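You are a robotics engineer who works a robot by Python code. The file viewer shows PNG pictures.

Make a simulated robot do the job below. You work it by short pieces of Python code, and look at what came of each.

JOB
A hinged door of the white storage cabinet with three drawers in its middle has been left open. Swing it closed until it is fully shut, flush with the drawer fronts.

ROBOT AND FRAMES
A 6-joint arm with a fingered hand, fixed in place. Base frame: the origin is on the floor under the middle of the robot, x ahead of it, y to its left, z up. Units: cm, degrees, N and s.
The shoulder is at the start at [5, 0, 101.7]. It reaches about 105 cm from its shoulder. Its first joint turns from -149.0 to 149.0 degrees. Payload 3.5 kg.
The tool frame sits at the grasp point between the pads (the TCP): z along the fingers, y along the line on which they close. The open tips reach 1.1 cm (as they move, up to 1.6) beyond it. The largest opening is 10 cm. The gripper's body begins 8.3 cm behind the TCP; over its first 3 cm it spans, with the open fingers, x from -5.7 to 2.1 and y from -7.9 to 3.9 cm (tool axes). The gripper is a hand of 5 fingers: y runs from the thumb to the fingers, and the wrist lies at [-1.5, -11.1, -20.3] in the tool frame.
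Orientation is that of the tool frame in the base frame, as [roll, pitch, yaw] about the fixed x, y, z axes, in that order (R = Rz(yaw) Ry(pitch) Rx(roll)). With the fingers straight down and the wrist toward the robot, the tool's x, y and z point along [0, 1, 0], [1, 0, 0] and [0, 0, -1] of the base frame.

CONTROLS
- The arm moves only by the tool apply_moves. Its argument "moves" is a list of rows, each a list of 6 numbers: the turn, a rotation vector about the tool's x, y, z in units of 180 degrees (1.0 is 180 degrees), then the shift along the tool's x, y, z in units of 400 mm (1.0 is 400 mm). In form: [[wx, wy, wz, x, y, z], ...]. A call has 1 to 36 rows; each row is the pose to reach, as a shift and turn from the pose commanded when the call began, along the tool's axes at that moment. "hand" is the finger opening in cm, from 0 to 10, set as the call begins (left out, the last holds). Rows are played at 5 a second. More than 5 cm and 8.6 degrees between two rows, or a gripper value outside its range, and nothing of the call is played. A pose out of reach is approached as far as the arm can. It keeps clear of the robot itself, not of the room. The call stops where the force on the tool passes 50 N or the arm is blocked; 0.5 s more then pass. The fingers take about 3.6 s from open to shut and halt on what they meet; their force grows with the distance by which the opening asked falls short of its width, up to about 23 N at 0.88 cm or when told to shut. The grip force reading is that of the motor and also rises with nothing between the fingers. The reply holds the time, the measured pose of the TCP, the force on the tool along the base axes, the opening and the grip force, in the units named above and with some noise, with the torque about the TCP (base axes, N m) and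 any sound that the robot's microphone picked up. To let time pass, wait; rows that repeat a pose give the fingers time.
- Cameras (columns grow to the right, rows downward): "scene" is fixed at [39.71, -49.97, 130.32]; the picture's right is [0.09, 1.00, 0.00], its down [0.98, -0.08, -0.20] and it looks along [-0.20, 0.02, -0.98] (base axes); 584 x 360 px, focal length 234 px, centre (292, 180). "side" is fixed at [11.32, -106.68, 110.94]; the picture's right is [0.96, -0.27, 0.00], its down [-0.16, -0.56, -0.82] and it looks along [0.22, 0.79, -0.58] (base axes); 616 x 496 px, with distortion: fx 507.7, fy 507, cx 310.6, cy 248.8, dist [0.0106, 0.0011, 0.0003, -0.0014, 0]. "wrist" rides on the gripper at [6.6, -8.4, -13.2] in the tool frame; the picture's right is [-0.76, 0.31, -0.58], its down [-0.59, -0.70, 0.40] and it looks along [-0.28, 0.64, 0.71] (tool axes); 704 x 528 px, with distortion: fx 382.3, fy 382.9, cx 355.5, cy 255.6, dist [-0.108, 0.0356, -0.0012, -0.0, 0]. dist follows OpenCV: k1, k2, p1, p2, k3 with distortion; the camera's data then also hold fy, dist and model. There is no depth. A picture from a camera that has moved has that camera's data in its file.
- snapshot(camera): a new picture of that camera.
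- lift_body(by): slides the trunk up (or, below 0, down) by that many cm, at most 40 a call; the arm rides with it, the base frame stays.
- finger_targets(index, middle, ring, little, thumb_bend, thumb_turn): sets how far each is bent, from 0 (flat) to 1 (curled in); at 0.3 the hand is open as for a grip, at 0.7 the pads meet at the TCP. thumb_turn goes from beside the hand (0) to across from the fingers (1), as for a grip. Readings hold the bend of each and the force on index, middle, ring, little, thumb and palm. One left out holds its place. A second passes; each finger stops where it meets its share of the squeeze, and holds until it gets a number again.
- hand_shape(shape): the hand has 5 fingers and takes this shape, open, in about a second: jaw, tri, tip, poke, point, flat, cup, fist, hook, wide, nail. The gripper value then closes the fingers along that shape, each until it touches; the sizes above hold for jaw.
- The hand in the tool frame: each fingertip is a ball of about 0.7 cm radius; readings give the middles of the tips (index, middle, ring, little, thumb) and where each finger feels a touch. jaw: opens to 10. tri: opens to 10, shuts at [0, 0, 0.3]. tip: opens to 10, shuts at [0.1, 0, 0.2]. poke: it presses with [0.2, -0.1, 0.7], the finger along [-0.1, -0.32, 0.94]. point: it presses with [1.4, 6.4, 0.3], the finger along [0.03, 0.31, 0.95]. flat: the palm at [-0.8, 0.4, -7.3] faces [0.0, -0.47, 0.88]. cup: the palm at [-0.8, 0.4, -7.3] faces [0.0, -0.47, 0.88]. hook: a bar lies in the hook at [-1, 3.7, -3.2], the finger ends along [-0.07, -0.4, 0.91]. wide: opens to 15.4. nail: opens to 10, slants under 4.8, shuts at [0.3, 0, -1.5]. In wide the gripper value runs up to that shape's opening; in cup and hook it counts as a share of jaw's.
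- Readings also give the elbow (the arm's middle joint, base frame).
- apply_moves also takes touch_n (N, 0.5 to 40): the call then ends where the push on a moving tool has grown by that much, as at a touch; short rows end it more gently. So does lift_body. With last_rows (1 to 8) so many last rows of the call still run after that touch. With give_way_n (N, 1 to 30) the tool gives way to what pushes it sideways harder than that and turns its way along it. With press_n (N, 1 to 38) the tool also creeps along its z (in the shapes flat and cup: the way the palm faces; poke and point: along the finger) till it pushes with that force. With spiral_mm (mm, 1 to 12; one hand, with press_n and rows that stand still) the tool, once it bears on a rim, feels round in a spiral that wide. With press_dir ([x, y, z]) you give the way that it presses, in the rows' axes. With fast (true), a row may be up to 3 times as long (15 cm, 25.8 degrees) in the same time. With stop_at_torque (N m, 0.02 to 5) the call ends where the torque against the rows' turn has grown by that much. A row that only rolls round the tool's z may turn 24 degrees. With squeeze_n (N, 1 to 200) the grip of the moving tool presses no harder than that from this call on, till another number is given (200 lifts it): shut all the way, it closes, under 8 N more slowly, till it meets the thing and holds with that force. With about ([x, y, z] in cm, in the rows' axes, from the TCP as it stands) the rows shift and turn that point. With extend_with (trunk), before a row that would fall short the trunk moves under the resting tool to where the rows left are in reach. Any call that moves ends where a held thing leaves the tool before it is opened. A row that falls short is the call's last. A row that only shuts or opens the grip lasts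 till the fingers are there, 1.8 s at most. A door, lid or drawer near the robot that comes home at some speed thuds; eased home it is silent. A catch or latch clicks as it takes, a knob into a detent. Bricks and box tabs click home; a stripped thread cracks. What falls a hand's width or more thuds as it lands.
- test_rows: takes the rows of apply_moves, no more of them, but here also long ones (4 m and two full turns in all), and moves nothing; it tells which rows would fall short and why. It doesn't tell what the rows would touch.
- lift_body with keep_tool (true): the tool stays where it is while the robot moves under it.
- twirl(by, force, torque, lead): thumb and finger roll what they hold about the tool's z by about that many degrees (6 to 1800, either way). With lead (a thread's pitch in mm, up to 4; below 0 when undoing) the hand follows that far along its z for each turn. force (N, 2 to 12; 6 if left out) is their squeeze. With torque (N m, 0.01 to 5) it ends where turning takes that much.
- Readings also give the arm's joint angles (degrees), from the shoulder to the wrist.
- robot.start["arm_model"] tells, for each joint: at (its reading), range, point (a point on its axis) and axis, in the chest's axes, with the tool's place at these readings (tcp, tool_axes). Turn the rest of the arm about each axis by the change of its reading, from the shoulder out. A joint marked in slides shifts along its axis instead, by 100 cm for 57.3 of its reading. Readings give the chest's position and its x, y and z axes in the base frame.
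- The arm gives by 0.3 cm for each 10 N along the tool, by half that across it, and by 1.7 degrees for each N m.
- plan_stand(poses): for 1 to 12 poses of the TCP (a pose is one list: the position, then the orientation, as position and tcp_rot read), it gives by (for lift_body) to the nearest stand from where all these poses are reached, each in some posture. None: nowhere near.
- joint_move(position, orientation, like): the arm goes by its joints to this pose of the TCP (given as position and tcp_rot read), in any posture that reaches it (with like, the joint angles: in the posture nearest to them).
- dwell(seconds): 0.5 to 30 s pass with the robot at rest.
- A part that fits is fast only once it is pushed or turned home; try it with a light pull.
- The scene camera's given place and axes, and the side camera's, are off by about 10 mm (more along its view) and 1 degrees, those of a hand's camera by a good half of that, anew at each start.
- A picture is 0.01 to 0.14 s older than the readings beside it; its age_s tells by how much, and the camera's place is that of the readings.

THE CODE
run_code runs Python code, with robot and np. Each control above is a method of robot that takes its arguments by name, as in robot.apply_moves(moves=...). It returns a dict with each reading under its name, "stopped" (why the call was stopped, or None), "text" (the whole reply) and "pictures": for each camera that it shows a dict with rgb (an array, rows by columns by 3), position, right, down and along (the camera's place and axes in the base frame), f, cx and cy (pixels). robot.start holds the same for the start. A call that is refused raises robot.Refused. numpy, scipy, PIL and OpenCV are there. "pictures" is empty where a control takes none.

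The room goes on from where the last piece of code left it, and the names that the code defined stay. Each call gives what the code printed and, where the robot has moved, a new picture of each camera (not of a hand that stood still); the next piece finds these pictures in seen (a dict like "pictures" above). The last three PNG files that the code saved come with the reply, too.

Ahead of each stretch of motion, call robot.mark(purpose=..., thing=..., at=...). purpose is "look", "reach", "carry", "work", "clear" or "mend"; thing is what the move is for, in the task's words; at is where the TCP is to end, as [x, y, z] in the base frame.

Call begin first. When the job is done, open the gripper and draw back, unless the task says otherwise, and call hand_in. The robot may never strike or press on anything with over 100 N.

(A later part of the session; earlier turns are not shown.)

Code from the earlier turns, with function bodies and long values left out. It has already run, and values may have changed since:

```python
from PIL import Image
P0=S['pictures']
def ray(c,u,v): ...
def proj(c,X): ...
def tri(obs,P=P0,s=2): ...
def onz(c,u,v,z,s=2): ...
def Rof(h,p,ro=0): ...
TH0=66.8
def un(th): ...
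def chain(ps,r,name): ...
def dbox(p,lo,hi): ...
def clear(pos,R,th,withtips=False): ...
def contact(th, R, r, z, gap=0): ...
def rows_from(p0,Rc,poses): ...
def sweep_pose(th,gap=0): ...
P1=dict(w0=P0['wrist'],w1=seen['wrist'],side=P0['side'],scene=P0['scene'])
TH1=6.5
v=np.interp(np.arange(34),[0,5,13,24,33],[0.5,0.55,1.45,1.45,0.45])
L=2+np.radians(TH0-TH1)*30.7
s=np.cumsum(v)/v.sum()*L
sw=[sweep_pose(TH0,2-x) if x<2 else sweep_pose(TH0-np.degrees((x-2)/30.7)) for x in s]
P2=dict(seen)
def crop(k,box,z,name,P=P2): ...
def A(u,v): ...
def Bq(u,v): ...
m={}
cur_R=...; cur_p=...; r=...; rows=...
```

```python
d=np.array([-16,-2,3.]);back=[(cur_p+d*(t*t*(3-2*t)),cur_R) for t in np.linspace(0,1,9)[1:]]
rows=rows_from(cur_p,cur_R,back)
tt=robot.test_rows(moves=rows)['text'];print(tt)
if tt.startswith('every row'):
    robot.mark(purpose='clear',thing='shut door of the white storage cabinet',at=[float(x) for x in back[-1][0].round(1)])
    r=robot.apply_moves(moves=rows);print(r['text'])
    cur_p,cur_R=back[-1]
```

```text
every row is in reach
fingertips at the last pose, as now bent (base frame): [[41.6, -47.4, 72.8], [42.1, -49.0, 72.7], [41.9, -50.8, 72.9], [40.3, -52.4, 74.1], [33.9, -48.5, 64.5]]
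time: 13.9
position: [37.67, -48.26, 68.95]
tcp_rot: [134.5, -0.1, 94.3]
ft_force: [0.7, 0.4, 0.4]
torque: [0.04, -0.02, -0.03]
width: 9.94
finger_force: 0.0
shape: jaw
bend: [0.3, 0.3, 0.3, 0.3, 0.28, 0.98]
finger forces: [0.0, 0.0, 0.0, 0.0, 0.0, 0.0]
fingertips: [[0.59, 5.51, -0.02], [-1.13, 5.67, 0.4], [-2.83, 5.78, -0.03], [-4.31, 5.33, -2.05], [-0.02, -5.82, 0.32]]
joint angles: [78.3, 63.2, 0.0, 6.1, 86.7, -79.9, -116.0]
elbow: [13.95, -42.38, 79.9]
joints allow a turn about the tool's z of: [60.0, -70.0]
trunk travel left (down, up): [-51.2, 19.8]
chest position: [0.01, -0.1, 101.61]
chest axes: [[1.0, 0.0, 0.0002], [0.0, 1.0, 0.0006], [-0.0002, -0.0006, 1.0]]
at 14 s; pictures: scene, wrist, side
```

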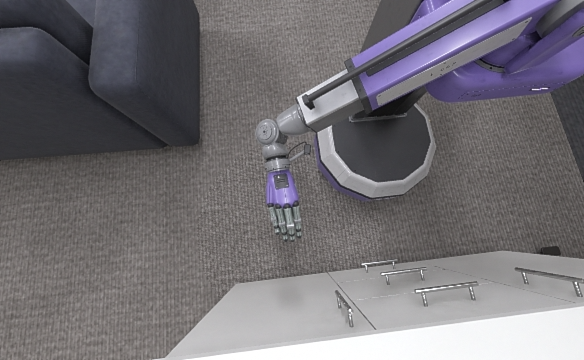

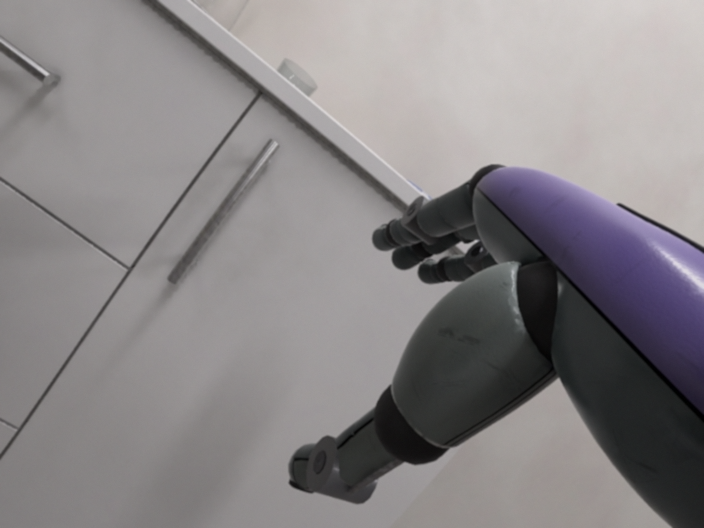

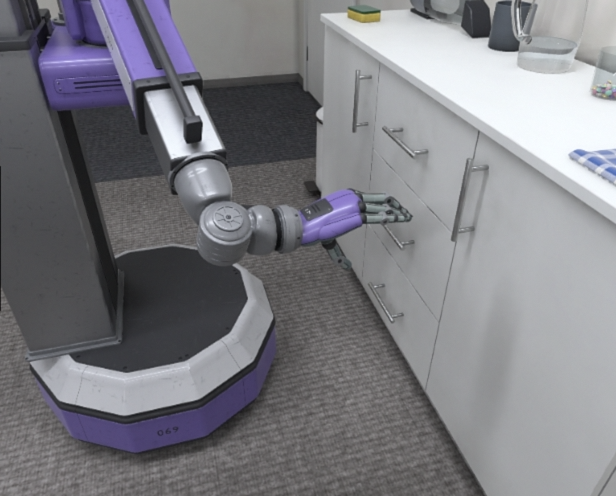

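Request:
hand_in()

```text
Handed in.
```

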